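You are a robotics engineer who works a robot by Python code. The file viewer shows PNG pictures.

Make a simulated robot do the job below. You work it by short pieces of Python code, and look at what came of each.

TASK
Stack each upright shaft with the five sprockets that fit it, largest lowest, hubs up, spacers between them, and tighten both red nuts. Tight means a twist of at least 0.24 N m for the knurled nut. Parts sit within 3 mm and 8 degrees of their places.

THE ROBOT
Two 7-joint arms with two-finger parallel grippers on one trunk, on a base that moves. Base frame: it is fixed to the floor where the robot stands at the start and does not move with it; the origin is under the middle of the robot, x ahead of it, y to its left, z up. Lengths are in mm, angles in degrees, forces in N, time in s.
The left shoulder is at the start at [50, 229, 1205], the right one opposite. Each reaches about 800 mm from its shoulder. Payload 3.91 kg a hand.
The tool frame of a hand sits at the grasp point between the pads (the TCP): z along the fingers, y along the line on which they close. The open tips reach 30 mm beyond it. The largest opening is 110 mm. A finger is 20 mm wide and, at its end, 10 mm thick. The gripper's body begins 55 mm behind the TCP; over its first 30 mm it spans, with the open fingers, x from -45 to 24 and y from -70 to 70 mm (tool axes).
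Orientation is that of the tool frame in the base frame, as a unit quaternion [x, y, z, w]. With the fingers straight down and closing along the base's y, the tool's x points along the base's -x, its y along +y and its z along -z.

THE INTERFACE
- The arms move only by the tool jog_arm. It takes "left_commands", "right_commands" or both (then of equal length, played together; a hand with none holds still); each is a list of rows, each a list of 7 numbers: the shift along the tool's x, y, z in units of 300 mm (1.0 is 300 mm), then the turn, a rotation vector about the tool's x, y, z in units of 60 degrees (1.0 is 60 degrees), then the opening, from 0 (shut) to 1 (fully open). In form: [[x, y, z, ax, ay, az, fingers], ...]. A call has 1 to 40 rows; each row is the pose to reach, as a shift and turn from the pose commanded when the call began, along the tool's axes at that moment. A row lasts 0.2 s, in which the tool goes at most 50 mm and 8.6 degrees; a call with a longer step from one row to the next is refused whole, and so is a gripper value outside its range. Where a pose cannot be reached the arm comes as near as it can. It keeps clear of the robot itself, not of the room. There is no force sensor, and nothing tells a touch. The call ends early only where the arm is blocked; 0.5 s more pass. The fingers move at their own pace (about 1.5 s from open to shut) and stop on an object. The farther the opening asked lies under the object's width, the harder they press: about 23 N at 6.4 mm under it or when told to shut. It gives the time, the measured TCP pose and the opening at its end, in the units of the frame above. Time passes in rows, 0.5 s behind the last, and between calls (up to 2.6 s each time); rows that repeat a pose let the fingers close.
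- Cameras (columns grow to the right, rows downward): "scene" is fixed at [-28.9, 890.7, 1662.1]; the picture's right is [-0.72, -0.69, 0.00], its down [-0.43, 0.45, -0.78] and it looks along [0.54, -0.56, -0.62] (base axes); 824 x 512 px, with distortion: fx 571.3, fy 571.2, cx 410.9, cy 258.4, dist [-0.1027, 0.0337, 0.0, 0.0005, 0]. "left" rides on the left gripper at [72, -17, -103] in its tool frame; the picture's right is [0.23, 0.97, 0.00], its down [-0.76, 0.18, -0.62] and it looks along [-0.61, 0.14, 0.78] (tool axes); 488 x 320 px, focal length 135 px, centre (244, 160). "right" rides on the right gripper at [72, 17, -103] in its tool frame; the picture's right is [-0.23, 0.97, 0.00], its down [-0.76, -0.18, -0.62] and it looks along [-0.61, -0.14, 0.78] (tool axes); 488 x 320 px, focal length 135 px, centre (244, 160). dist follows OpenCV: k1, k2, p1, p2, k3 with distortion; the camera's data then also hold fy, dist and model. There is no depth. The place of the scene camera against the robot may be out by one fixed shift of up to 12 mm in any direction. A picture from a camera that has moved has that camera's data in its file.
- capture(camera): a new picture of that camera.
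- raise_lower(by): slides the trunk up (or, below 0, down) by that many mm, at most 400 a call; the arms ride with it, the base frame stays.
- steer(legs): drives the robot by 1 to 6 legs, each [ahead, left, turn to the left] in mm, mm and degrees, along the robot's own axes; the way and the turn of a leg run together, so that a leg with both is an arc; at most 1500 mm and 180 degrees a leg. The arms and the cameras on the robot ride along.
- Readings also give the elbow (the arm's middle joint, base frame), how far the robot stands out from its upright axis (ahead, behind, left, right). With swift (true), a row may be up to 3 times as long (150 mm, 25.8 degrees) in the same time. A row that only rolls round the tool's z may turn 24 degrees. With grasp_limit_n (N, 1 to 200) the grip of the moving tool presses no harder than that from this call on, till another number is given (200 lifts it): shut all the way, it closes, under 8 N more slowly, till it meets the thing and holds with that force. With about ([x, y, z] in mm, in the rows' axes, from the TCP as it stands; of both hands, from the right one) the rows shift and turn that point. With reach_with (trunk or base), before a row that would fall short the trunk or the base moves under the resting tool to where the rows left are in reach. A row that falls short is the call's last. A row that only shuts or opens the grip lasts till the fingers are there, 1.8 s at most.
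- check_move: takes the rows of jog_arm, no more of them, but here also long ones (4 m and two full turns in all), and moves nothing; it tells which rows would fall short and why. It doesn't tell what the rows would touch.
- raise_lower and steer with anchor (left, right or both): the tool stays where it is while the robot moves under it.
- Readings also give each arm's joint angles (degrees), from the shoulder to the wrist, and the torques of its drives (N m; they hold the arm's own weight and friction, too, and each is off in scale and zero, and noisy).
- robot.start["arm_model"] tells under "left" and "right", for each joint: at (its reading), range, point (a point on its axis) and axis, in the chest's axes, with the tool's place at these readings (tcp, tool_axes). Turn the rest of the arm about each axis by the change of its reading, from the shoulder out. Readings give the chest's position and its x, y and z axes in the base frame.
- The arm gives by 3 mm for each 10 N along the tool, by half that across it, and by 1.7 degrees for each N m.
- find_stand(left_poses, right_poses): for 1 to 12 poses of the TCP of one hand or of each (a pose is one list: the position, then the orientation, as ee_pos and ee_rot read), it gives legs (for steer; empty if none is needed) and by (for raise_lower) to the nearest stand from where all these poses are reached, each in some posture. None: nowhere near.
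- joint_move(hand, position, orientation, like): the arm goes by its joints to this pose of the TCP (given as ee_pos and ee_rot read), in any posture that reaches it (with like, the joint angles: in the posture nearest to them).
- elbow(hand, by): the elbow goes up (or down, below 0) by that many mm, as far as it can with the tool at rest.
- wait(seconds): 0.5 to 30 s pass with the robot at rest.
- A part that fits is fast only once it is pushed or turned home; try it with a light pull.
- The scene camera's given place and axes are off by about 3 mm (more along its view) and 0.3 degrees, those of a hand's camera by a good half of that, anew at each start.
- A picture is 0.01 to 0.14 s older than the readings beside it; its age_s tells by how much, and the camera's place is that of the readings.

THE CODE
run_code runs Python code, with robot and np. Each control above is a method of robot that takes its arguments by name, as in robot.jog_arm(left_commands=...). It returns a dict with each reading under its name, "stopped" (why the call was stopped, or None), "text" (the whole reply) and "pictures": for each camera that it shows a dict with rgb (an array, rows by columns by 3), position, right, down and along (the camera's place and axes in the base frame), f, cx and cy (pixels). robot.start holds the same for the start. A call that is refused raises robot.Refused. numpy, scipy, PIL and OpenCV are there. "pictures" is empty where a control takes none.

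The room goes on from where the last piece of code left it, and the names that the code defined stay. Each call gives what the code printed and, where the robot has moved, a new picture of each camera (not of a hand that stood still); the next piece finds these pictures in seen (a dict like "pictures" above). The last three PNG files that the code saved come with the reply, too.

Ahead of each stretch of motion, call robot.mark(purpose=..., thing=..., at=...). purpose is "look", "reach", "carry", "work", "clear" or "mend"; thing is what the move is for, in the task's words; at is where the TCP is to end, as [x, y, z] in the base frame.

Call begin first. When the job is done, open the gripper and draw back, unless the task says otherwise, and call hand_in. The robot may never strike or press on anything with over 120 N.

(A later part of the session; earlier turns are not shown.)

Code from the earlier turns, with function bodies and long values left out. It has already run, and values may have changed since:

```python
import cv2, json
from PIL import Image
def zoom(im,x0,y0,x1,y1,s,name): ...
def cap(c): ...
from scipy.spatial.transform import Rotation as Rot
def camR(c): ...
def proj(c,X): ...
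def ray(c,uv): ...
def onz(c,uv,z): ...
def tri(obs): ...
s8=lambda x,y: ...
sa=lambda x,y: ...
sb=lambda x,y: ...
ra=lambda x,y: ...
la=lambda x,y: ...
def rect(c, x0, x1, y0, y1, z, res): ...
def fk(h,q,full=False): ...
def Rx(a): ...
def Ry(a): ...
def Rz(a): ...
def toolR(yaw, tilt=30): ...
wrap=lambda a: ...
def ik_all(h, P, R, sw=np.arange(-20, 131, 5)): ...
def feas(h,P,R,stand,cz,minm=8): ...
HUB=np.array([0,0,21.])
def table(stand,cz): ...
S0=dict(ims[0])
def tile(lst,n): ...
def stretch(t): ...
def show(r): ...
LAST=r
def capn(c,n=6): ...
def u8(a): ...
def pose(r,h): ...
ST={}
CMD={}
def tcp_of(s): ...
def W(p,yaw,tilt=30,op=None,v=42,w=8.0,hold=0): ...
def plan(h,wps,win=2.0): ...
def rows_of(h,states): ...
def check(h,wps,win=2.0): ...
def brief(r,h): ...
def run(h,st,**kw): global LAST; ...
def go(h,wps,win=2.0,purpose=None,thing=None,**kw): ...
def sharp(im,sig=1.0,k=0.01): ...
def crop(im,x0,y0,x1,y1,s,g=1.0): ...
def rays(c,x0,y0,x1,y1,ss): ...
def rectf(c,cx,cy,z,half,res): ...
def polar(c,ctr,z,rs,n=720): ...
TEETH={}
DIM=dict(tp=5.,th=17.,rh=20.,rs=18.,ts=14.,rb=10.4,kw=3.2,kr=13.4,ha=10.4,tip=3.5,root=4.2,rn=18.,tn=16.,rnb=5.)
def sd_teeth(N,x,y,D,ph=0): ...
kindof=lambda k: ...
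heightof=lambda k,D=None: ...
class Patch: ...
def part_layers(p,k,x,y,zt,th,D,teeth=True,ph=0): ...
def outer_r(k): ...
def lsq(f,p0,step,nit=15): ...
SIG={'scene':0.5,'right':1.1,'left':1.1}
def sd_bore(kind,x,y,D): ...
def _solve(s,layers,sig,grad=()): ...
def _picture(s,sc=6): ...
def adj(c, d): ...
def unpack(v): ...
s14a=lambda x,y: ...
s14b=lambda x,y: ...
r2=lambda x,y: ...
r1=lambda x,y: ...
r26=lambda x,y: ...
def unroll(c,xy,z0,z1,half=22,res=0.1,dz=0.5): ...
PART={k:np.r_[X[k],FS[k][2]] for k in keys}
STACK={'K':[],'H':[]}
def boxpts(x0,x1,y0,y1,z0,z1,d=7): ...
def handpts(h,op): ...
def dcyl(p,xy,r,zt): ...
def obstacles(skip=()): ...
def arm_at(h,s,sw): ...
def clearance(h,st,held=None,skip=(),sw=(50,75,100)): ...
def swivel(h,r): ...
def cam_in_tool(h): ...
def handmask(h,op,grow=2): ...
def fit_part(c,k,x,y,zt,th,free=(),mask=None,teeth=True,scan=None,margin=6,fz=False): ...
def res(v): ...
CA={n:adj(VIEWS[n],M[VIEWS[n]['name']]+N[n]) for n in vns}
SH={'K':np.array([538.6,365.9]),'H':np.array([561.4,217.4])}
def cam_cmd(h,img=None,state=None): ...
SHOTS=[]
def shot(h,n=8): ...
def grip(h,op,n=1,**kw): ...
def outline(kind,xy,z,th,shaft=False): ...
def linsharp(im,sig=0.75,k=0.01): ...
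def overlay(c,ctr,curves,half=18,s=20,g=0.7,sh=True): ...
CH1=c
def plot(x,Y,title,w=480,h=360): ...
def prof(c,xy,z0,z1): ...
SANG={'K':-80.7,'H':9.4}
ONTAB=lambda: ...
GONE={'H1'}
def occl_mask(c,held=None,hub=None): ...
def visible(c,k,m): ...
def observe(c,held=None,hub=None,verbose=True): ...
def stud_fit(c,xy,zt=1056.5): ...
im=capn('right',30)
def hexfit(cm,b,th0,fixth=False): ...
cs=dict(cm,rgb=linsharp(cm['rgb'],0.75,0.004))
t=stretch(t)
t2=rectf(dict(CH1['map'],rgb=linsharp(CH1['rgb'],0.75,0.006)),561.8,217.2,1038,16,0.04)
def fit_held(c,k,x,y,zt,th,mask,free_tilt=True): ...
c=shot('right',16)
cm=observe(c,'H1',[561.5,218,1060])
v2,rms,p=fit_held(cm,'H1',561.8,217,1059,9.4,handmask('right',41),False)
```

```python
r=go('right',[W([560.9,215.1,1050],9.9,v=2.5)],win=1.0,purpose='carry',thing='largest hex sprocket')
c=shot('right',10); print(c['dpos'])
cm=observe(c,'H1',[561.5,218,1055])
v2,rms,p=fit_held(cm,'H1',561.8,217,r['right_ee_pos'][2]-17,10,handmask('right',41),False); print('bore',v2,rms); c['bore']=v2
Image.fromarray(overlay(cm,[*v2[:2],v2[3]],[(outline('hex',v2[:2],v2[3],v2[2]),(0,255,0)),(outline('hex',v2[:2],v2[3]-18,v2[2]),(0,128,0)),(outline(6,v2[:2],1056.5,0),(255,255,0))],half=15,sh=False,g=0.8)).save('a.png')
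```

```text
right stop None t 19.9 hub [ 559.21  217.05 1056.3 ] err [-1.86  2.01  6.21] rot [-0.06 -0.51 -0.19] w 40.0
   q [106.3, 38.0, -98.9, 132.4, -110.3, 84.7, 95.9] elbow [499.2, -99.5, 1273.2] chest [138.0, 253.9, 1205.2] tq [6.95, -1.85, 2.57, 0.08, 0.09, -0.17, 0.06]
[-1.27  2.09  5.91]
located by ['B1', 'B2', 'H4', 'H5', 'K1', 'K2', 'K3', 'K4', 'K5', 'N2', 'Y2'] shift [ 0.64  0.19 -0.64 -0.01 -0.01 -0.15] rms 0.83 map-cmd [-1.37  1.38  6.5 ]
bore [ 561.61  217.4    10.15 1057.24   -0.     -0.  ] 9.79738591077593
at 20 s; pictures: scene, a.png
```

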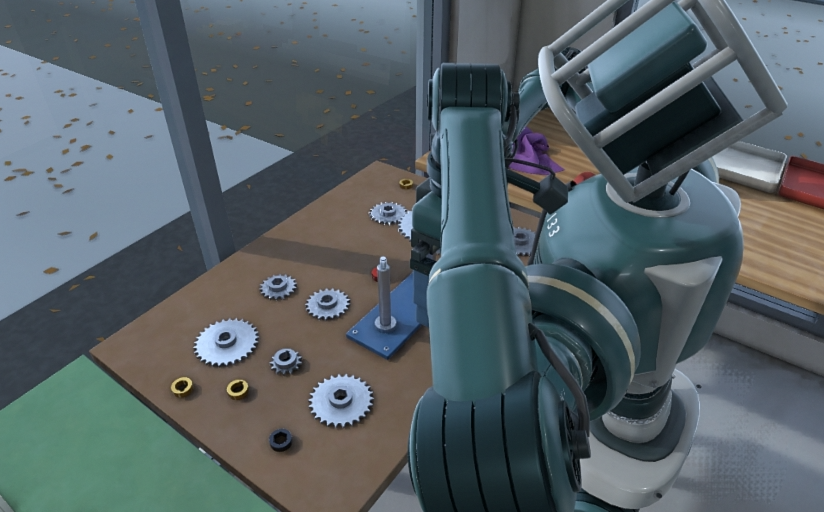

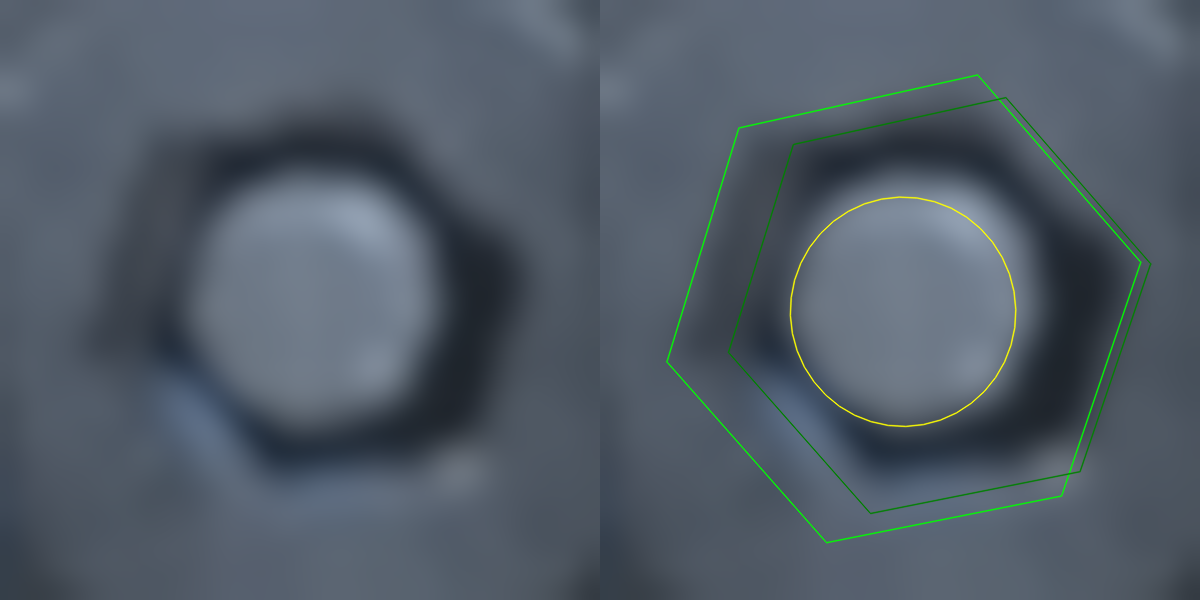

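```python
def look_held(h,k,zguess=None,save='a.png',loc=True):
    c=shot(h,10); P,R=pose(LAST,h); hub=P+R@HUB; s=ST[h]
    cm=observe(c,k,hub+[0.7,0.8,0])
    th=s[3]+INH.get(h,0)
    v2,rms,p=fit_held(cm,k,hub[0]+1.0,hub[1]+0.5,hub[2]-0.5,th,handmask(h,c['op']+1),False); print('bore',v2[:4],round(rms,1)); c['bore']=v2
    kd=kindof(k)
    Image.fromarray(overlay(cm,[*v2[:2],v2[3]],[(outline(kd,v2[:2],v2[3],v2[2]),(0,255,0)),(outline(kd,v2[:2],v2[3]-heightof(k),v2[2]),(0,128,0)),(outline(6,v2[:2],1056.5,0),(255,255,0))],half=18,s=16,sh=False,g=0.8)).save(save)
    return c
INH={'right':0.25}
r=go('right',[W([561.4,215.3,1051],13.5,v=2.5,w=0.9)],win=1.0,purpose='work',thing='largest hex sprocket')
c=look_held('right','H1')
```

```text
right stop None t 21.1 hub [ 560.3   215.01 1056.06] err [-1.19 -0.25  5.01] rot [ 0.08 -0.22 -0.4 ] w 40.0
   q [106.4, 39.4, -99.6, 132.8, -110.5, 82.3, 92.3] elbow [494.2, -108.2, 1278.6] chest [138.1, 253.1, 1206.9] tq [8.56, -1.06, 4.28, -0.34, -0.48, -0.32, -0.04]
located by ['B1', 'B2', 'H4', 'H5', 'K1', 'K3', 'K4', 'K5', 'N2', 'Y2'] shift [ 0.45 -0.92  0.85 -0.03 -0.05  0.  ] rms 0.8 map-cmd [-1.33  1.13  5.38]
bore [ 561.55  217.27   13.46 1056.98] 9.2
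at 21 s; pictures: scene, right, a.png
```

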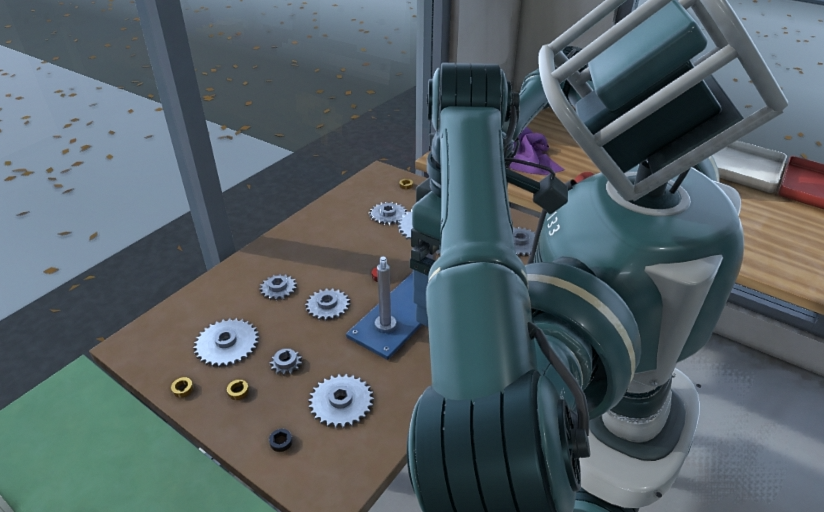

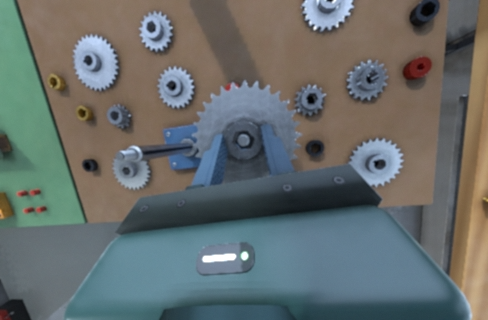

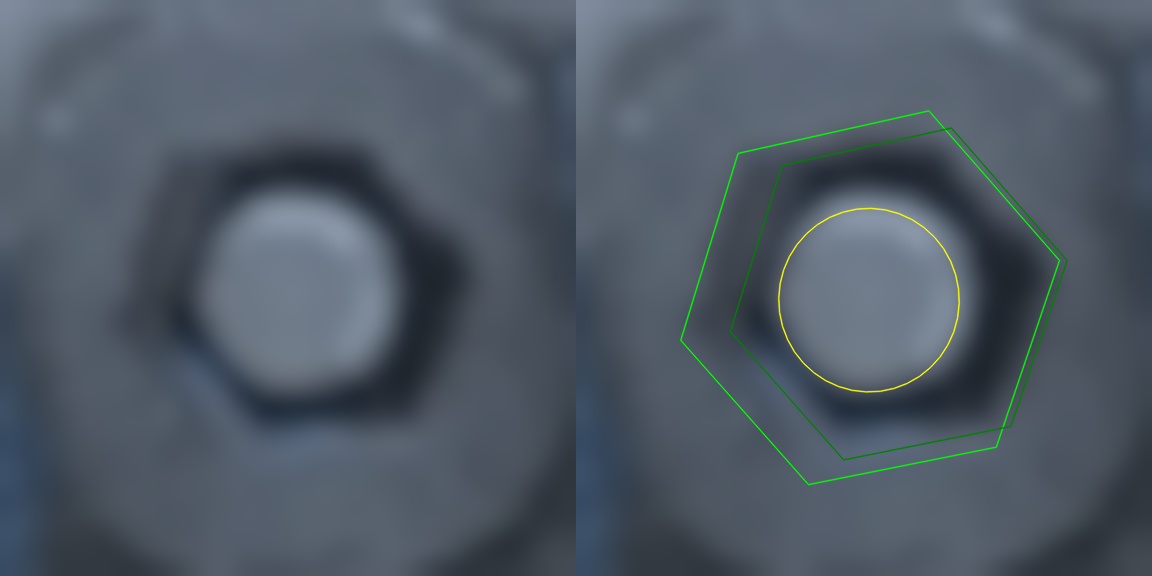

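```python
def zerr(h): return LAST[h+'_ee_pos'][2]-CMD[h][0][2]
robot.mark(purpose='work',thing='largest hex sprocket',at=[float(x) for x in CMD['right'][0]])
for y in (9,5,1,-3):
    r=go('right',[W([561.4,215.3,1050],y,v=2.5,w=1.2)],win=0.5)
    if zerr('right')<2.5: break
c=look_held('right','H1')
```

```text
right stop None t 22.2 hub [ 560.32  214.33 1055.37] err [-1.33 -1.06  5.21] rot [ 0.05 -0.83  0.38] w 40.0
   q [106.3, 37.8, -99.5, 132.6, -110.9, 84.5, 96.7] elbow [497.5, -95.3, 1278.0] chest [138.0, 252.9, 1207.0] tq [7.84, -1.44, 2.58, 0.09, 0.16, -0.29, 0.08]
right stop None t 23.1 hub [ 560.61  216.19 1055.51] err [-0.94  0.72  5.41] rot [ 0.18 -0.51  0.62] w 40.0
   q [106.2, 36.4, -99.2, 131.7, -110.1, 86.6, 100.5] elbow [504.6, -89.0, 1275.8] chest [137.8, 253.3, 1206.9] tq [7.35, -1.25, 3.11, -0.73, 0.09, 0.0, 0.11]
right stop None t 24.1 hub [ 561.32  216.07 1056.88] err [-0.2   0.78  6.81] rot [-0.01 -0.38 -0.06] w 40.0
   q [106.1, 34.5, -99.0, 130.7, -109.3, 89.1, 105.2] elbow [503.2, -76.7, 1275.3] chest [138.4, 253.1, 1206.9] tq [8.56, -1.5, 3.64, -0.37, 0.13, -0.25, 0.1]
right stop None t 25.0 hub [ 560.81  217.33 1056.68] err [-0.71  1.95  6.61] rot [-0.05 -0.38  0.5 ] w 40.0
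   q [105.9, 33.0, -98.9, 129.7, -108.7, 91.0, 108.8] elbow [508.8, -71.0, 1278.2] chest [138.0, 253.4, 1206.9] tq [8.85, -0.8, 3.35, -0.76, -0.01, 0.09, 0.08]
located by ['B1', 'B2', 'H4', 'H5', 'K1', 'K2', 'K3', 'K4', 'K5', 'N2', 'Y2'] shift [ 0.31 -0.82 -0.26  0.01 -0.03 -0.13] rms 0.87 map-cmd [-1.62  1.78  6.21]
bore [ 561.81  217.75   -2.14 1056.56] 9.2
at 25 s; pictures: scene, right, a.png
```

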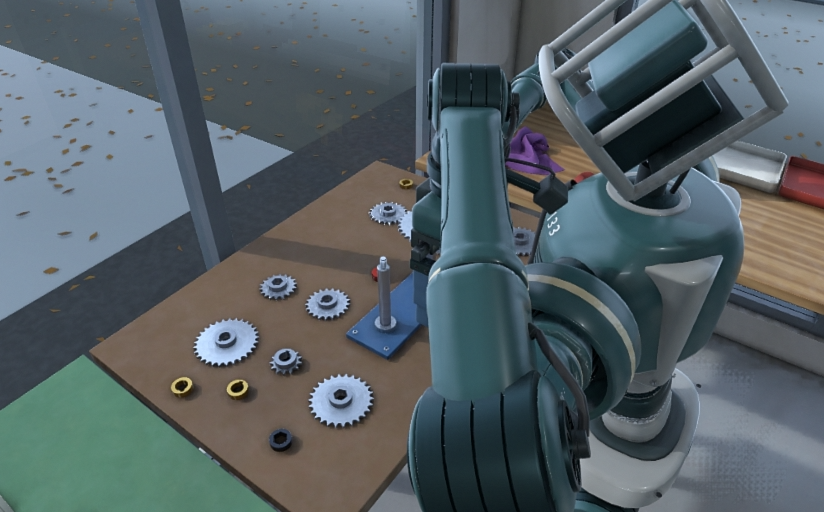

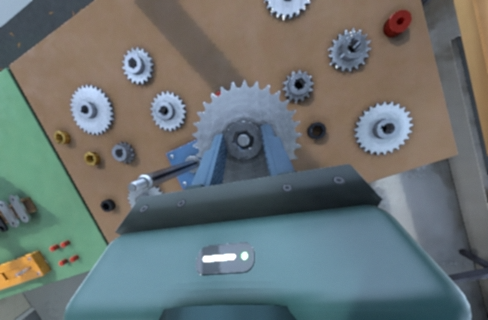

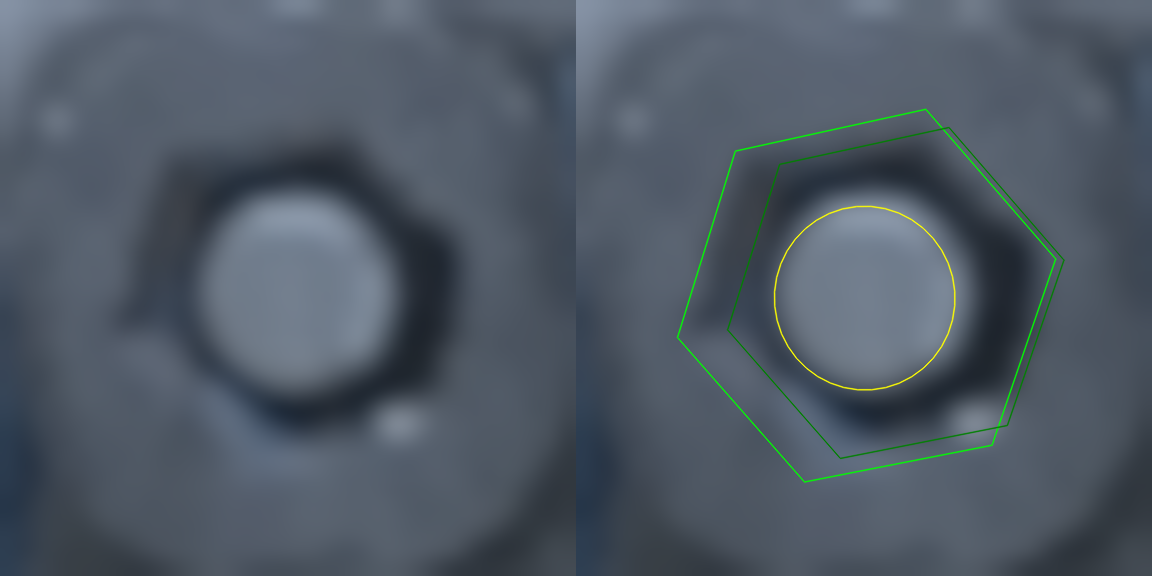

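```python
r=go('right',[W([561.4,215.0,1052],9.3,v=3,w=4),W([562.4,214.0,1052],9.3,v=0.4)],win=1.0,purpose='work',thing='largest hex sprocket')
c=look_held('right','H1')
```

```text
right stop None t 26.6 hub [ 560.1   216.02 1055.44] err [-2.34  2.    3.41] rot [ 0.19 -0.09 -0.23] w 40.0
   q [106.9, 38.1, -99.4, 132.3, -109.7, 84.1, 96.3] elbow [495.5, -95.7, 1275.1] chest [138.7, 252.8, 1204.2] tq [9.46, 0.46, 4.25, -1.26, -0.65, 0.54, -0.09]
located by ['B1', 'B2', 'H4', 'H5', 'K1', 'K2', 'K3', 'K4', 'K5', 'N2', 'Y2'] shift [ 0.56 -0.56 -1.04 -0.04 -0.05 -0.07] rms 0.83 map-cmd [-1.7   1.53  4.18]
bore [ 561.79  217.54    9.37 1056.7 ] 9.3
at 27 s; pictures: scene, right, a.png
```

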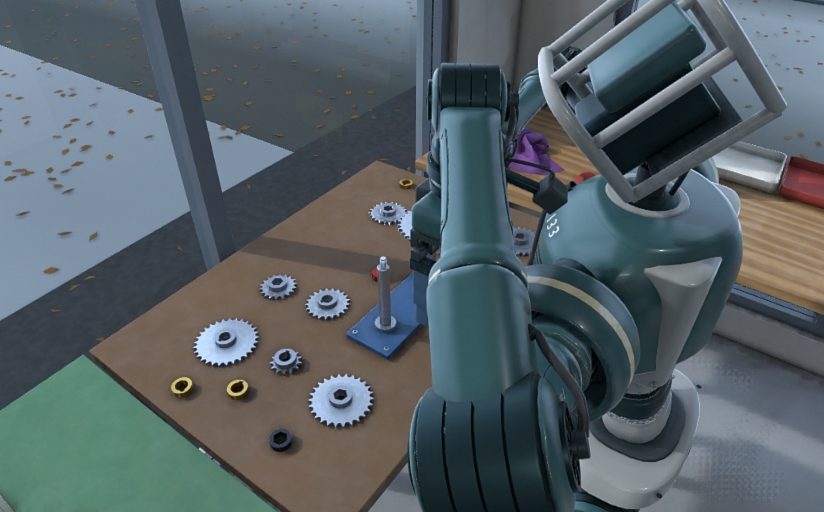

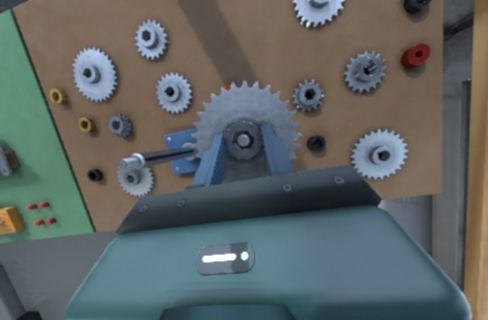

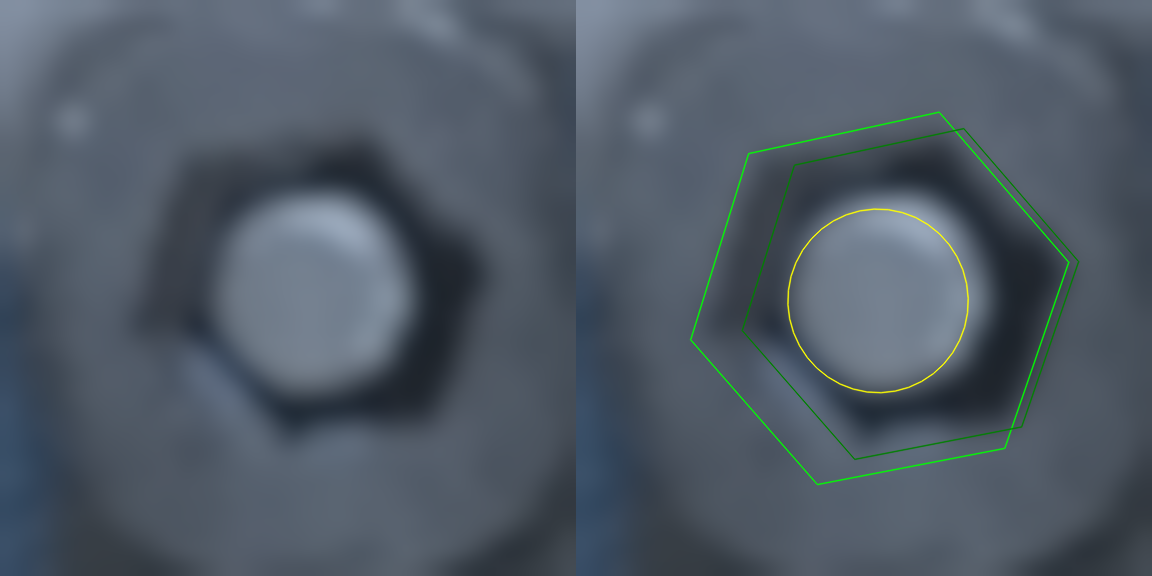

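```python
L=[]
for cc in [SHOTS[i] for i in (2,5,6,7,8,9,10)]:
    cm=cc['map']; cs=dict(cm,rgb=linsharp(cm['rgb'],0.75,0.008))
    t=stretch(rectf(cs,562,217.2,1038,15,0.08))[:375,:375].copy(); cv2.putText(t,'%.1f'%cc['bore'][2],(5,20),0,0.6,(0,255,0),2); L.append(t)
    print(round(cc['bore'][2],1),[ (th0,round(hexfit(cm,cc['bore'],th0,True)[1],2)) for th0 in (0,5,10,15,20,30,40,50)])
Image.fromarray(tile(L,4)).save('a.png')
cs=dict(CA['S0'],rgb=linsharp(S0['rgb'].astype(np.float32),0.45,0.02))
a=stretch(rectf(cs,562,217.2,1038,22,0.06)); b=stretch(rectf(cs,562,217.2,902.5,28,0.06*28/22))
n=min(a.shape[0],b.shape[0]); Image.fromarray(np.hstack([a[:n,:n],b[:n,:n]])).save('b.png')
```

```text
7.6 [(0, 3.73), (5, 3.5), (10, 3.31), (15, 3.62), (20, 4.38), (30, 5.75), (40, 6.02), (50, 5.12)]
9.6 [(0, 4.28), (5, 3.92), (10, 3.66), (15, 3.98), (20, 4.31), (30, 5.21), (40, 5.27), (50, 4.96)]
9.6 [(0, 4.34), (5, 3.84), (10, 3.42), (15, 3.98), (20, 4.56), (30, 5.19), (40, 5.77), (50, 5.43)]
10.2 [(0, 3.69), (5, 3.53), (10, 3.49), (15, 3.55), (20, 3.9), (30, 4.18), (40, 4.14), (50, 4.09)]
13.5 [(0, 3.03), (5, 2.95), (10, 3.03), (15, 3.0), (20, 3.17), (30, 3.41), (40, 3.57), (50, 3.36)]
-2.1 [(0, 3.09), (5, 2.97), (10, 2.97), (15, 3.1), (20, 3.26), (30, 3.47), (40, 3.56), (50, 3.49)]
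9.4 [(0, 3.47), (5, 3.34), (10, 3.32), (15, 3.59), (20, 3.56), (30, 3.81), (40, 3.77), (50, 3.67)]
at 27 s; pictures: a.png, b.png
```

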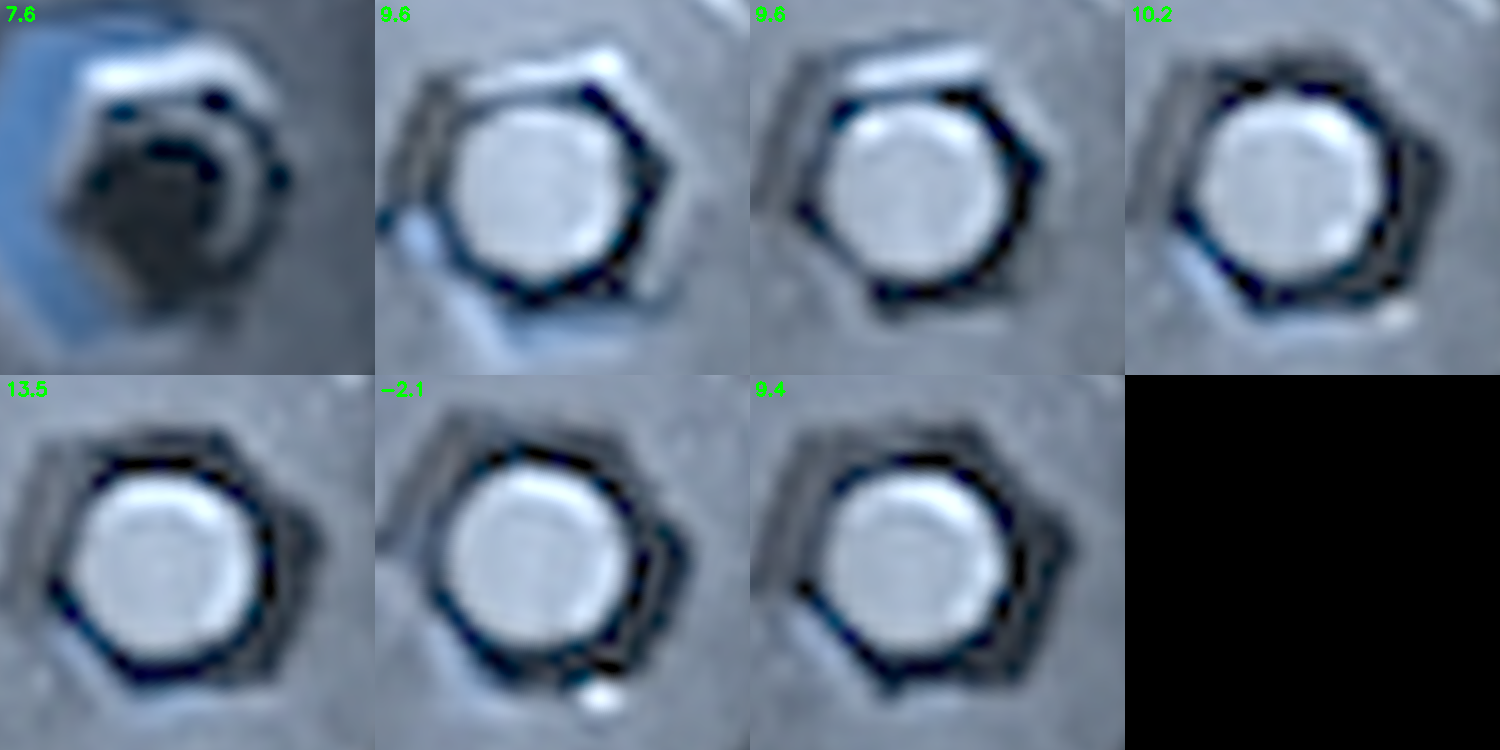

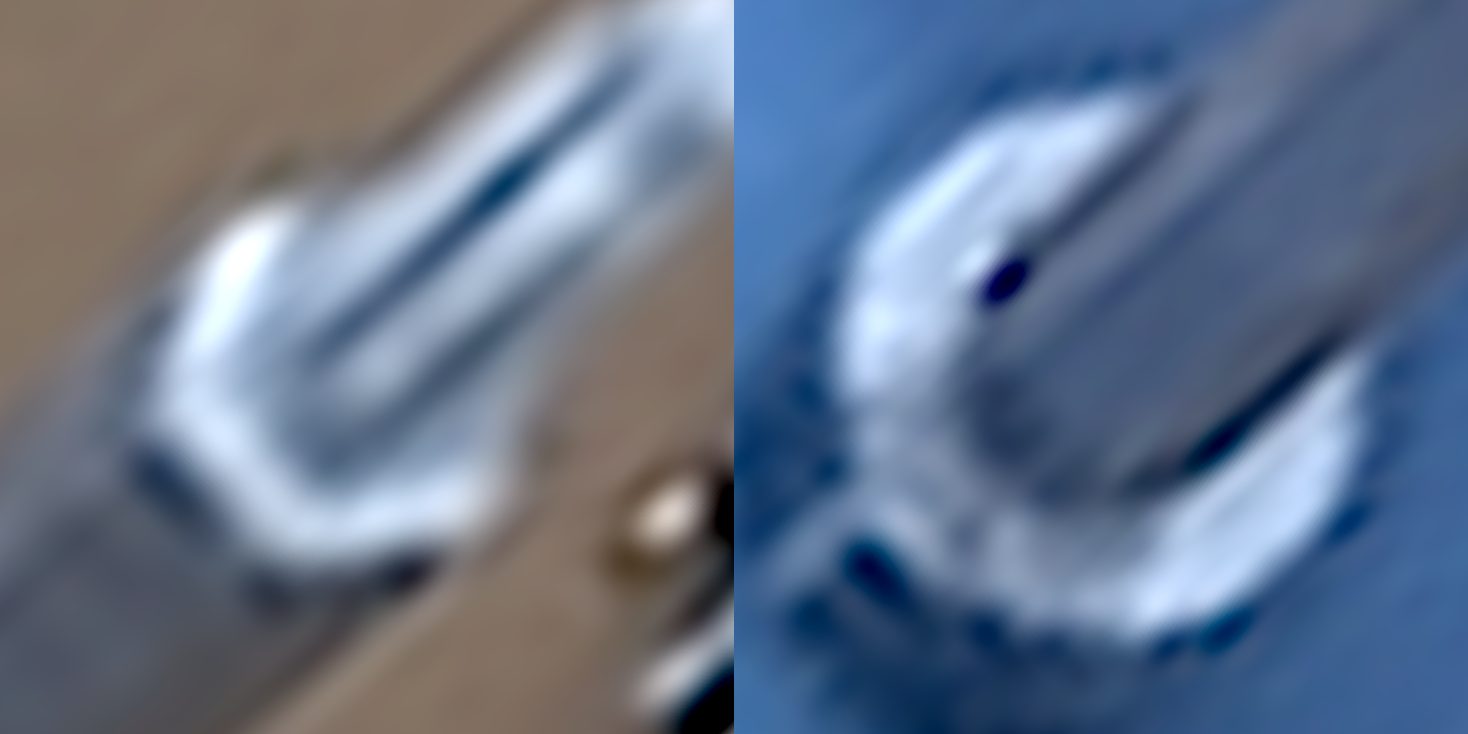

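```python
robot.mark(purpose='work',thing='largest hex sprocket',at=[float(x) for x in CMD['right'][0]])
for y,w in ((21,2.5),(31,2.5),(36,1.3),(40,1.3),(44,1.3)):
    r=go('right',[W([561.3,215.3,1050.5],y,v=2.5,w=w)],win=0.5)
    if zerr('right')<2.5: break
c=look_held('right','H1')
```

```text
right stop None t 28.1 hub [ 559.77  216.8  1055.31] err [-1.7   1.46  4.71] rot [ 0.24 -0.49 -0.21] w 40.0
   q [106.1, 42.9, -99.1, 133.9, -110.6, 78.1, 83.0] elbow [489.1, -122.8, 1268.9] chest [138.8, 252.5, 1204.2] tq [8.16, -0.84, 3.63, -0.02, -0.21, 0.03, -0.05]
right stop None t 29.3 hub [ 560.15  214.66 1055.15] err [-1.4  -0.69  4.51] rot [ 0.22 -0.75 -0.12] w 40.0
   q [106.1, 47.0, -99.7, 134.3, -109.6, 72.0, 70.5] elbow [475.1, -138.5, 1264.0] chest [139.1, 252.7, 1204.7] tq [7.9, -1.15, 3.46, 0.19, 0.04, 0.13, -0.04]
right stop None t 30.6 hub [ 559.99  216.38 1049.81] err [-1.31  1.07 -0.69] rot [-0.01 -0.01  0.08] w 40.0
   q [105.2, 48.6, -99.8, 133.6, -108.3, 69.2, 63.4] elbow [471.6, -147.1, 1258.3] chest [138.8, 253.7, 1205.3] tq [12.51, -0.72, 7.53, -0.62, -1.04, -0.2, 0.06]
located by ['B1', 'B4', 'H3', 'H5', 'K3', 'K4', 'K5', 'N2', 'Y2', 'Y4'] shift [ 0.24  0.22 -0.44  0.05  0.04 -0.01] rms 0.66 map-cmd [-0.09  1.62 -0.15]
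bore [ 561.77  217.79   36.28 1050.99] 9.5
at 31 s; pictures: scene, right, a.png
```

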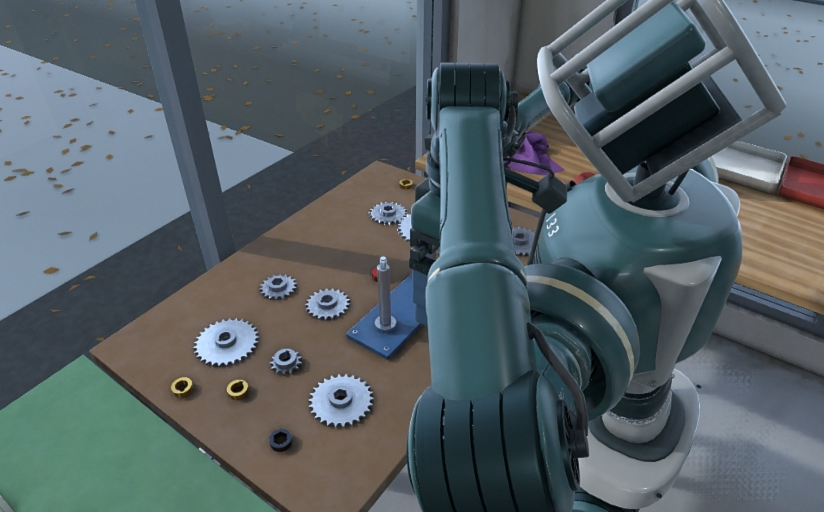

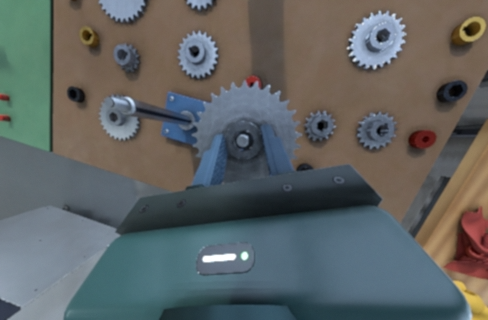

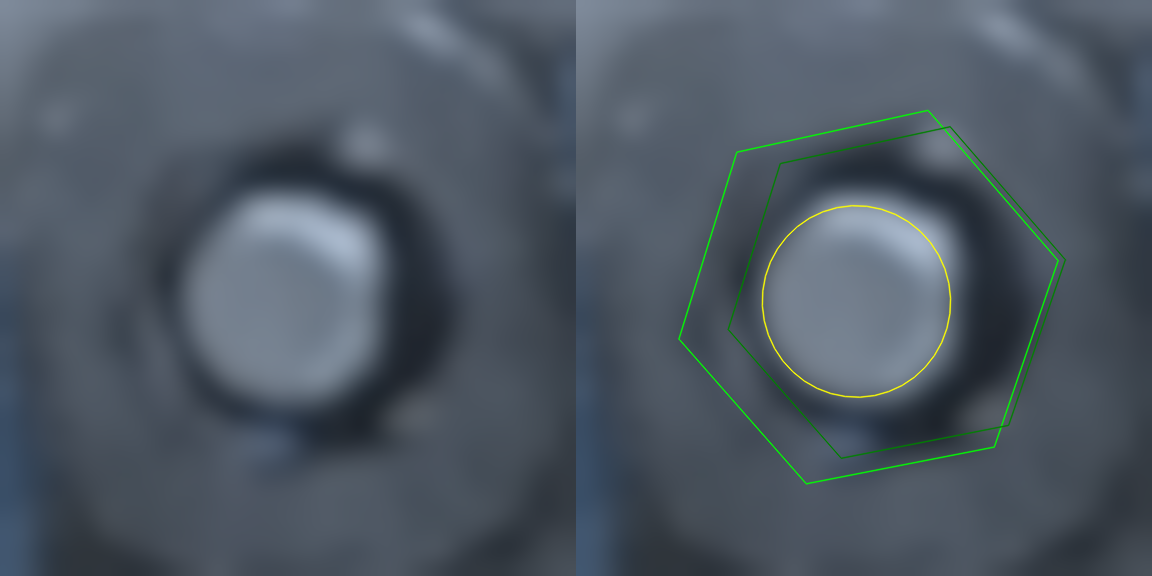

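```python
SANG['H']=38.5
r=go('right',[W([561.2,215.6,1035],38.2,v=10),W([561.2,215.6,960],38.2,v=20),W([561.2,215.6,945],38.2,v=10)],win=1.5,purpose='carry',thing='largest hex sprocket')
c=shot('right',4); print(c['dpos'])
```

```text
right stop None t 33.2 hub [560.49 215.53 944.91] err [-0.75 -0.01 -0.09] rot [-0.16 -0.1  -0.07] w 40.0
   q [91.6, 47.4, -109.0, 131.6, -129.7, 61.8, 67.2] elbow [480.8, -141.9, 1201.4] chest [139.2, 253.8, 1205.2] tq [12.01, 0.37, 6.96, 2.46, -0.77, -0.2, -0.04]
[-0.39  1.94  1.71]
at 33 s; pictures: scene, right
```

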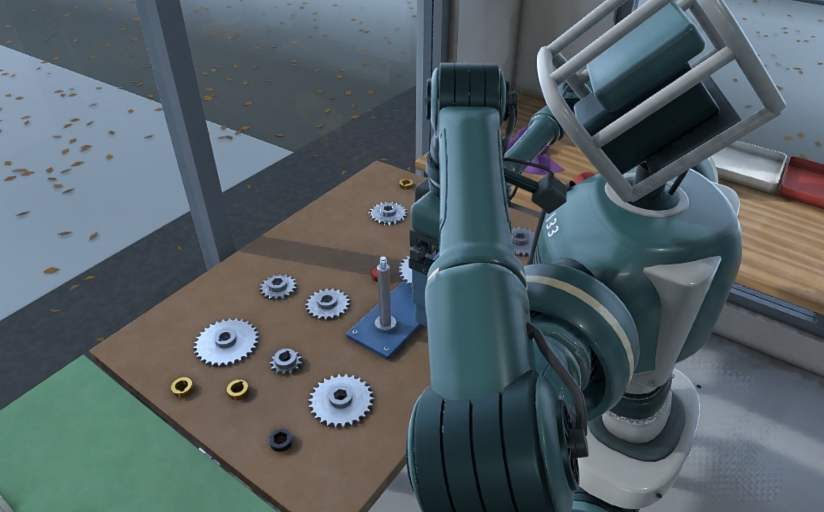

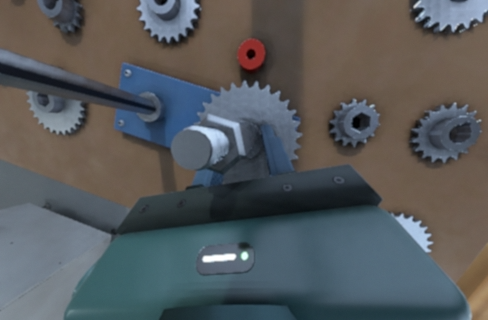

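```python
robot.mark(purpose='clear',thing='largest hex sprocket',at=[float(x) for x in CMD['right'][0]])
r=grip('right',56); STACK['H'].append('H1')
SH['H']=np.array([561.8,217.4])
c=shot('right',6); cm=observe(c)
mk=handmask('right',57); cv2.fillConvexPoly(mk,cv2.convexHull(proj(cm,np.vstack([outline(15,SH['H'],z,0) for z in(915,1040)]+[outline(8,SH['H'],1058,0)])).astype(np.int32)),0)
print(fit_part(cm,'H1',*SH['H'],920.5,38.5,mask=mk,fz=True)[:2])
print('swivel',swivel('right',r))
def margins(h,p,yaw,tilt=30,sw=(75,95)):
    A=arm_at(h,np.r_[p,yaw,tilt,50],sw)
    return min([a[0] for a in A],default=-99) if len(A)==len(sw) else -99
def options(h,k,sw=(80,95),tilt=30):
    s='K' if kindof(k)=='key' else 'H'; per=360 if s=='K' else 60; d0=(SANG[s]-PART[k][3])%per; out=[]
    for yp in range(-150,151,10):
        mp=min(margins(h,PART[k][:3]+[0,0,dz],yp,tilt,sw) for dz in(0,60))
        if mp<2: continue
        for d in np.arange(d0-360,360,per):
            if abs(d)>(250 if s=='K' else 100) or abs(yp+d)>175: continue
            m=min([mp]+[margins(h,np.r_[SH[s],z],yp+d,tilt,sw) for z in(950,1095)])
            if m>2: out.append((round(float(m)),yp,round(float(yp+d))))
    return sorted(out,key=lambda o:-(min(o[0],20)-0.05*abs(o[2]-o[1])))[:6]
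PART['K4'][3]=193
for k in PART:
    if k in GONE or k[0]=='N': continue
    print(k,'L',options('left',k)[:4],'R',options('right',k)[:4])
```

```text
right stop None t 33.9 hub [559.99 214.23 945.51] err [-1.25 -1.31  0.51] rot [-0.16 -0.1  -0.07] w 55.8
   q [91.5, 47.5, -109.0, 131.8, -129.7, 61.8, 67.1] elbow [484.1, -142.9, 1204.7] chest [138.8, 253.7, 1205.3] tq [10.65, -0.86, 5.76, 1.78, -0.31, -0.02, -0.02]
located by ['H5', 'K4', 'N1'] shift [ 0.07  0.54 -0.08 -0.07  0.09 -0.22] rms 0.59 map-cmd [-1.31  1.03  1.97]
(array([561.38, 217.16,  39.66, 922.02]), 8.265020181636277)
swivel 99
B1 L [(23, -100, -113), (28, -90, -103), (33, -80, -93), (37, -70, -83)] R []
B2 L [(13, -80, -79), (13, -70, -69), (12, -90, -89), (12, -60, -59)] R [(23, 90, 91), (27, 100, 101), (31, 110, 111), (30, 120, 121)]
B3 L [(17, -100, -124), (17, -90, -114), (17, -80, -104), (17, -100, -64)] R [(19, 150, 126), (17, 140, 116), (18, 150, 66), (14, 130, 106)]
B4 L [] R [(20, 60, 73), (24, 70, 83), (19, 80, 93), (20, 0, 73)]
H2 L [(22, -110, -132), (27, -100, -122), (29, -90, -112), (25, -80, -102)] R [(16, 90, 68), (16, 100, 78), (16, 90, 128), (16, 100, 138)]
H3 L [] R [(20, 70, 71), (23, 80, 81), (20, 10, 71), (23, 20, 81)]
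H4 L [(27, -60, -40), (26, -50, -30), (21, -40, -20), (27, -60, -100)] R [(12, 40, 60), (12, 50, 70), (11, 30, 50), (12, 40, 120)]
H5 L [(10, -70, -84), (10, -60, -74), (9, -50, -64), (10, -70, -24)] R [(22, 90, 76), (25, 100, 86), (29, 110, 96), (28, 120, 106)]
K1 L [(24, 60, -119), (21, 70, -109), (19, 50, -129), (19, 80, -99)] R []
K2 L [] R [(4, 150, 6)]
K3 L [(18, 40, -124), (17, 30, -134), (14, 50, -114), (12, 20, -144)] R [(10, -30, 166), (5, -40, 156), (2, -10, -174)]
K4 L [] R [(23, -30, 56), (24, -20, 66), (25, -10, 76), (29, 0, 86)]
K5 L [(23, -100, -122), (27, -90, -112), (32, -80, -102), (36, -70, -92)] R [(10, 70, 48), (10, 80, 58), (9, 60, 38), (9, 90, 68)]
Y1 L [(16, 110, -128), (15, 100, -138), (10, 90, -148), (5, 80, -158)] R []
Y2 L [(21, -100, -117), (27, -90, -107), (32, -80, -97), (36, -70, -87)] R []
Y3 L [(17, -150, -13), (14, -140, -3), (8, -130, 7), (3, -120, 17)] R [(4, -130, 7)]
Y4 L [] R [(22, -50, 119), (32, -40, 129), (27, -30, 139), (22, -20, 149)]
at 34 s; pictures: scene, right
```

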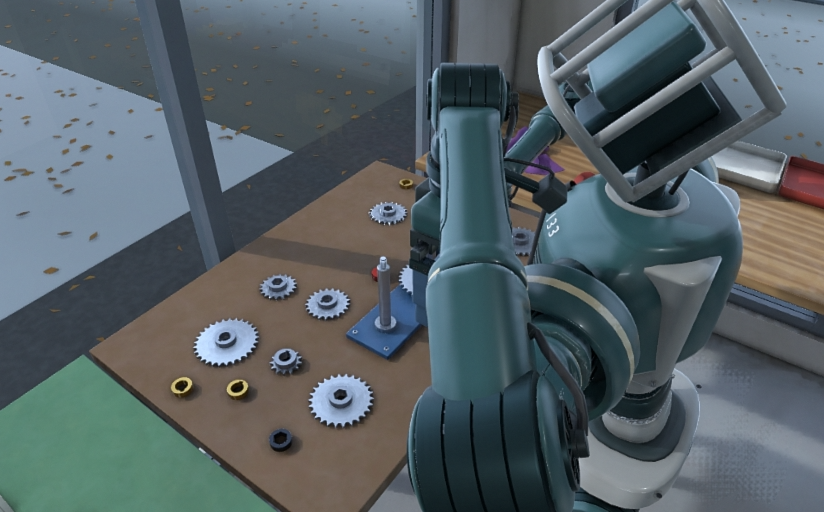

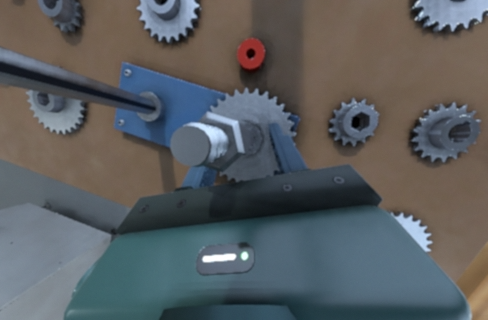

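```python
SANG['H']=39.3
def bore_scan(views,k,angs):
    tot=np.zeros(len(angs))
    for c in views:
        x,y,z,th=PART[k]; p=Patch(c,np.array([x,y,z]),17.5,zs=(0,))
        v,_,_=fit_part(c,k,x,y,z,th,mask=handmask(c['name'],45),margin=3)
        cs=np.array([np.mean(p.solve(part_layers(p,k,v[0],v[1],z,a,DIM,False)[0],SIG[c['name']],(0,))**2) for a in angs]); tot+=np.log(cs)
    return tot
Ls=[]
for k in ['K2','K4','H3','H5','K1','K3','H2','H4']:
    vs=[c['map'] for c in SHOTS if 'obs' in c and k in [o[0] for o in c['obs']]]
    if k in('H3',): vs+=[CA['R3']]
    if k=='H2': vs+=[CA['S0'],CA['R3']]
    vs=vs[:2]+vs[-3:] if len(vs)>5 else vs
    angs=np.arange(0,360 if k[0]=='K' else 60,2.); t=bore_scan(vs,k,angs); a=angs[t.argmin()]
    tooth=np.median([o[3] for c in SHOTS if 'obs' in c for o in c['obs'] if o[0]==k] or [PART[k][3]]); pit=360/TEETH[k]
    cand=tooth+pit*np.arange(TEETH[k]); per=360 if k[0]=='K' else 60; e=(cand-a+per/2)%per-per/2; i=np.argsort(np.abs(e))[:4]
    print(k,len(vs),'bore angle',a,'tooth-based',cand[i]%360,e[i])
    c=vs[-1]; Ls.append(stretch(rectf(dict(c,rgb=linsharp(c['rgb'].astype(np.float32),SIG[c['name']],0.02)),*PART[k][:3],26,0.15))[:346,:346])
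Image.fromarray(tile(Ls,4)).save('a.png')
```

```text
K2 5 bore angle 64.0 tooth-based [62.98 77.38 48.58 91.78] [ -1.02  13.38 -15.42  27.78]
K4 5 bore angle 2.0 tooth-based [  3.58 342.4   24.76 321.23] [  1.58 -19.6   22.76 -40.77]
H3 2 bore angle 44.0 tooth-based [223.41  43.41 108.87 288.87] [-0.59 -0.59  4.87  4.87]
H5 5 bore angle 0.0 tooth-based [240.5   60.5  291.93 111.93] [ 0.5   0.5  -8.07 -8.07]
K1 5 bore angle 98.0 tooth-based [ 98.13  85.72 110.55  73.31] [  0.13 -12.28  12.55 -24.69]
K3 5 bore angle 84.0 tooth-based [ 83.57 100.72  66.43 117.86] [ -0.43  16.72 -17.57  33.86]
Traceback (most recent call last):
  File "code45", line 16, in <module>
    angs=np.arange(0,360 if k[0]=='K' else 60,2.); t=bore_scan(vs,k,angs); a=angs[t.argmin()]
                                                     ~~~~~~~~~^^^^^^^^^^^
  File "code45", line 7, in bore_scan
    v,_,_=fit_part(c,k,x,y,z,th,mask=handmask(c['name'],45),margin=3)
          ~~~~~~~~^^^^^^^^^^^^^^^^^^^^^^^^^^^^^^^^^^^^^^^^^^^^^^^^^^^
  File "code24", line 4, in fit_part
    p=Patch(c,np.array([x,y,zt]),(outer_r(k) if teeth else 20)+margin,mask=mask,zs=(0,-heightof(k)))
  File "code15", line 24, in __init__
    if mask is not None: m=m&mask
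                           ~^~~~~
ValueError: operands could not be broadcast together with shapes (512,824) (320,488)
at 34 s; pictures: none, as the robot has not moved
```

```python
PART['K2'][3]=63.0; PART['K4'][3]=3.6; PART['H3'][3]=43.4; PART['H5'][3]=60.5
NAME={'H1':'largest hex sprocket','H2':'second hex sprocket','H3':'third hex sprocket','H4':'fourth hex sprocket','H5':'smallest hex sprocket',
'K1':'largest keyed sprocket','K2':'second keyed sprocket','K3':'third keyed sprocket','K4':'fourth keyed sprocket','K5':'smallest keyed sprocket'}
NAME.update({k:'black spacer' for k in('B1','B2','B3','B4')}); NAME.update({k:'yellow spacer' for k in('Y1','Y2','Y3','Y4')}); NAME.update(N1='red nut',N2='red nut')
OFF={'right':np.array([0.8,1.4,0.3]),'left':np.array([0.,0,0])}   # map minus commanded
LAT={'right':0.6,'left':0.}
hd=lambda yaw:np.array([np.cos(np.radians(yaw)),np.sin(np.radians(yaw)),0.])
def hover(h,k,dz=42): return PART[k][:3]-OFF[h]+[0,0,dz]
def safe(h,wps,held=None,skip=(),win=2.0,sw=(80,95,105)):
    st=plan(h,wps,win); print(len(st),'rows; near:',clearance(h,st,held,skip,sw))
    print(robot.check_move(**{h+'_commands':rows_of(h,st)[:40]})['text'])
def see_part(h,k,save='a.png'):
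    c=shot(h,8); m=handmask(h,c['op']); x,y,z=PART[k][:3]-OFF[h]; th=PART[k][3]
    v,rms,p=fit_part(c,k,x,y,z,th,mask=m); v,rms,p=fit_part(c,k,v[0],v[1],z,v[2],mask=m,scan=None if k[0] in 'KHN' else th+np.arange(-12,12.1,3))
    print(k,'seen at',v,'vs map',v[:2]-[x,y],round(v[2]-th,1),'rms',round(rms,1))
    kd=kindof(k); cur=[(outline(outer_r(k) if k[0] in 'YBN' else 20,v[:2],z,0),(255,255,0))]+([(outline(kd,v[:2],z,v[2]),(0,255,0))] if kd!='nut' else [])
    Image.fromarray(overlay(c,[v[0],v[1],z],cur,half=22,s=12,sh=False,g=0.7)).save(save); return v
s=ST['right']
wp=[W(s[:3]-45*hd(38)+[0,0,20],42,v=25),W(hover('right','B2'),88,30,54)]
safe('right',wp)
```

```text
10 rows; near: {('fing', 'shaftH'): (13, 0), ('fing', 'studH'): (21, 0), ('fing', 'H1'): (16, 0), ('body', 'shaftH'): (8, 0), ('body', 'studH'): (16, 0)}
every row is in reach
at 34 s; pictures: scene
```

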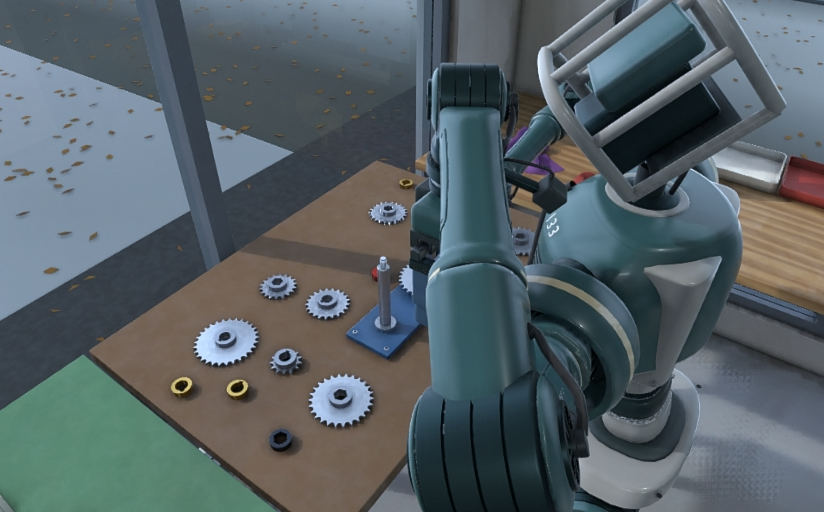

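```python
r=go('right',wp,purpose='reach',thing='black spacer')
v=see_part('right','B2')
```

```text
right stop None t 37.0 hub [544.97  78.04 932.18] err [-1.79  1.48 -1.72] rot [-0.16  0.08 -0.16] w 54.7
   q [96.9, 78.1, -116.1, 121.4, -77.7, 49.3, -44.8] elbow [354.2, -245.5, 1206.5] chest [139.4, 253.2, 1207.3] tq [7.07, -1.63, 5.39, 1.37, 0.27, -0.34, 0.04]
B2 seen at [547.11  77.49  30.67 891.93] vs map [0.36 0.87] -7.2 rms 4.7
at 37 s; pictures: scene, right, a.png
```

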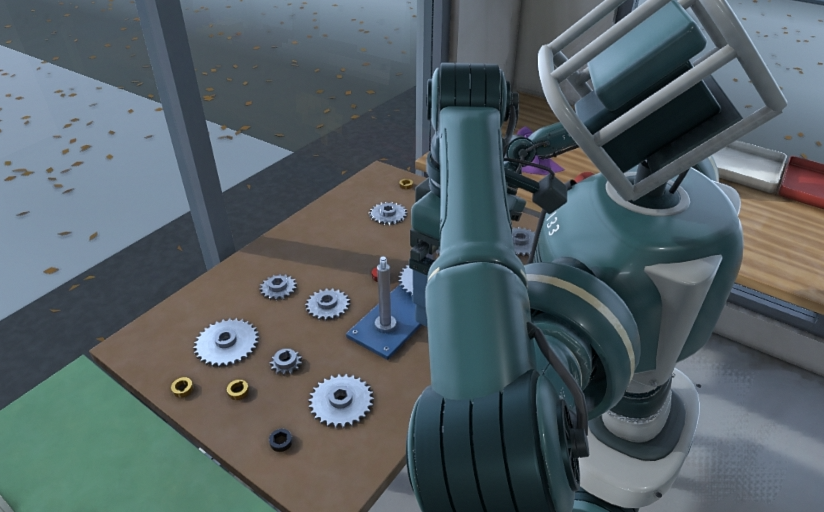

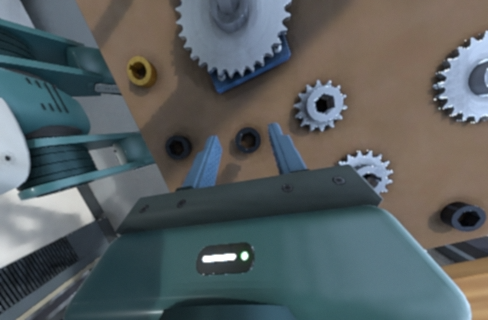

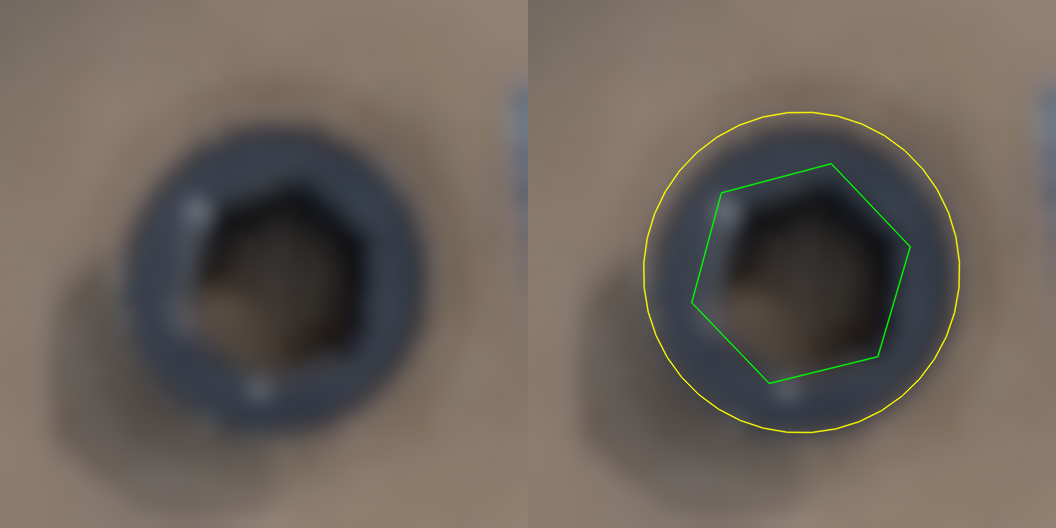

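```python
DIM.update(rs=17.6,ha=11.2)
def ring_layers(p,k,x,y,zt,th,D):
    kind=kindof(k); h=heightof(k,D); ro=D['rn'] if k[0]=='N' else D['rs']
    X,Y=p.at(zt,x,y,th); r=np.hypot(X,Y)+1e-6; outer=p.soft(r-ro); sb_=sd_bore(kind,X,Y,D); bore=p.soft(sb_); top=outer*(1-bore)
    Xb,Yb=p.at(zt-h,x,y,th); floor=bore*p.soft(sd_bore(kind,Xb,Yb,D)); wall=bore-floor
    ex,ey=Xb-X,Yb-Y; t=np.clip(-(X*ex+Y*ey)/(ex*ex+ey*ey+1e-6),0,1); body=p.soft(np.hypot(X+t*ex,Y+t*ey)-ro); side=np.clip(body-outer,0,1); rest=1-body
    Xw,Yw=p.at(zt,x,y,0); co,si=Xw/r,Yw/r; c2,s2=co*co-si*si,2*co*si; c3,s3=c2*co-s2*si,s2*co+c2*si; c4,s4=c2*c2-s2*s2,2*c2*s2
    u,w=Xw/12,Yw/12; e=np.exp(-np.maximum(r-ro,0)/4)
    return [top,top*co,top*si,top*c2,top*s2]+[wall*b for b in(1,co,si,c2,s2,c3,s3)]+[floor*b for b in(1,u,w,u*u,w*w,u*w)]+[side*b for b in (1,co,si)]+[rest*b for b in(1,co,si,c2,s2,c3,s3,c4,s4,e,e*co,e*si)]
def fit_ring(c,k,x,y,zt,th,mask=None,free=(),scan=None):
    p=Patch(c,np.array([x,y,zt]),21.5,mask=mask,zs=(0,-heightof(k)),ss=4)
    def f(v):
        D=dict(DIM); D.update(zip(free,v[3:])); return np.r_[p.solve(ring_layers(p,k,v[0],v[1],zt,v[2],D),SIG[c['name']]),(v[2]-th)*(1 if k[0]=='N' else 0)]
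    v=np.r_[x,y,th,[DIM[n] for n in free]]
    if scan is not None:
        cs=[np.sum(f(np.r_[v[:2],a,v[3:]])**2) for a in scan]; v[2]=scan[int(np.argmin(cs))]
    v,rms=lsq(f,v,np.r_[.1,.1,.5,[.1]*len(free)],20); return np.r_[v[:3],zt,v[3:]],rms,p
c=SHOTS[-1]; m=handmask('right',55)
v,rms,p=fit_ring(c,'B2',547,77.5,891.9,36,m); print(v,rms); Image.fromarray(p.picture(10)).save('a.png')
print(fit_ring(c,'B2',547,77.5,891.9,36,m,free=('rs','ha'))[:2])
for k in ['B2','B3','B4','Y3','B1','Y1','Y2','Y4']:
    out=[]
    for cc in [CA['S0']]+[s_['map'] for s_ in SHOTS if 'obs' in s_ and k in [o[0] for o in s_['obs']]][-3:]+([c] if k in('B2','B3','B4','Y3') else []):
        v,rms,p=fit_ring(cc,k,*PART[k],mask=None if cc['name']=='scene' else handmask('right',41 if cc is not c else 55)); out.append(round(float(v[2]),1))
    print(k,round(PART[k][3],1),out)
```

```text
[547.02  76.79  30.18 891.9 ] 1.808249115683347
(array([547.03,  76.52,  29.12, 891.9 ,  17.94,  11.26]), 1.7611859590858243)
B2 37.9 [38.6, 35.1, 48.8, 32.1, 30.0]
B3 2.7 [3.0, 3.1]
B4 25.7 [30.5, 18.9, 25.2]
Y3 142.0 [140.7, 142.8]
B1 51.8 [51.4, 46.7, 51.6, 49.4]
Y1 157.5 [157.2, 150.4]
Y2 -64.0 [-63.9, -74.4, -66.4, -66.3]
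Y4 110.2 [115.3, 107.3]
at 37 s; pictures: a.png
```

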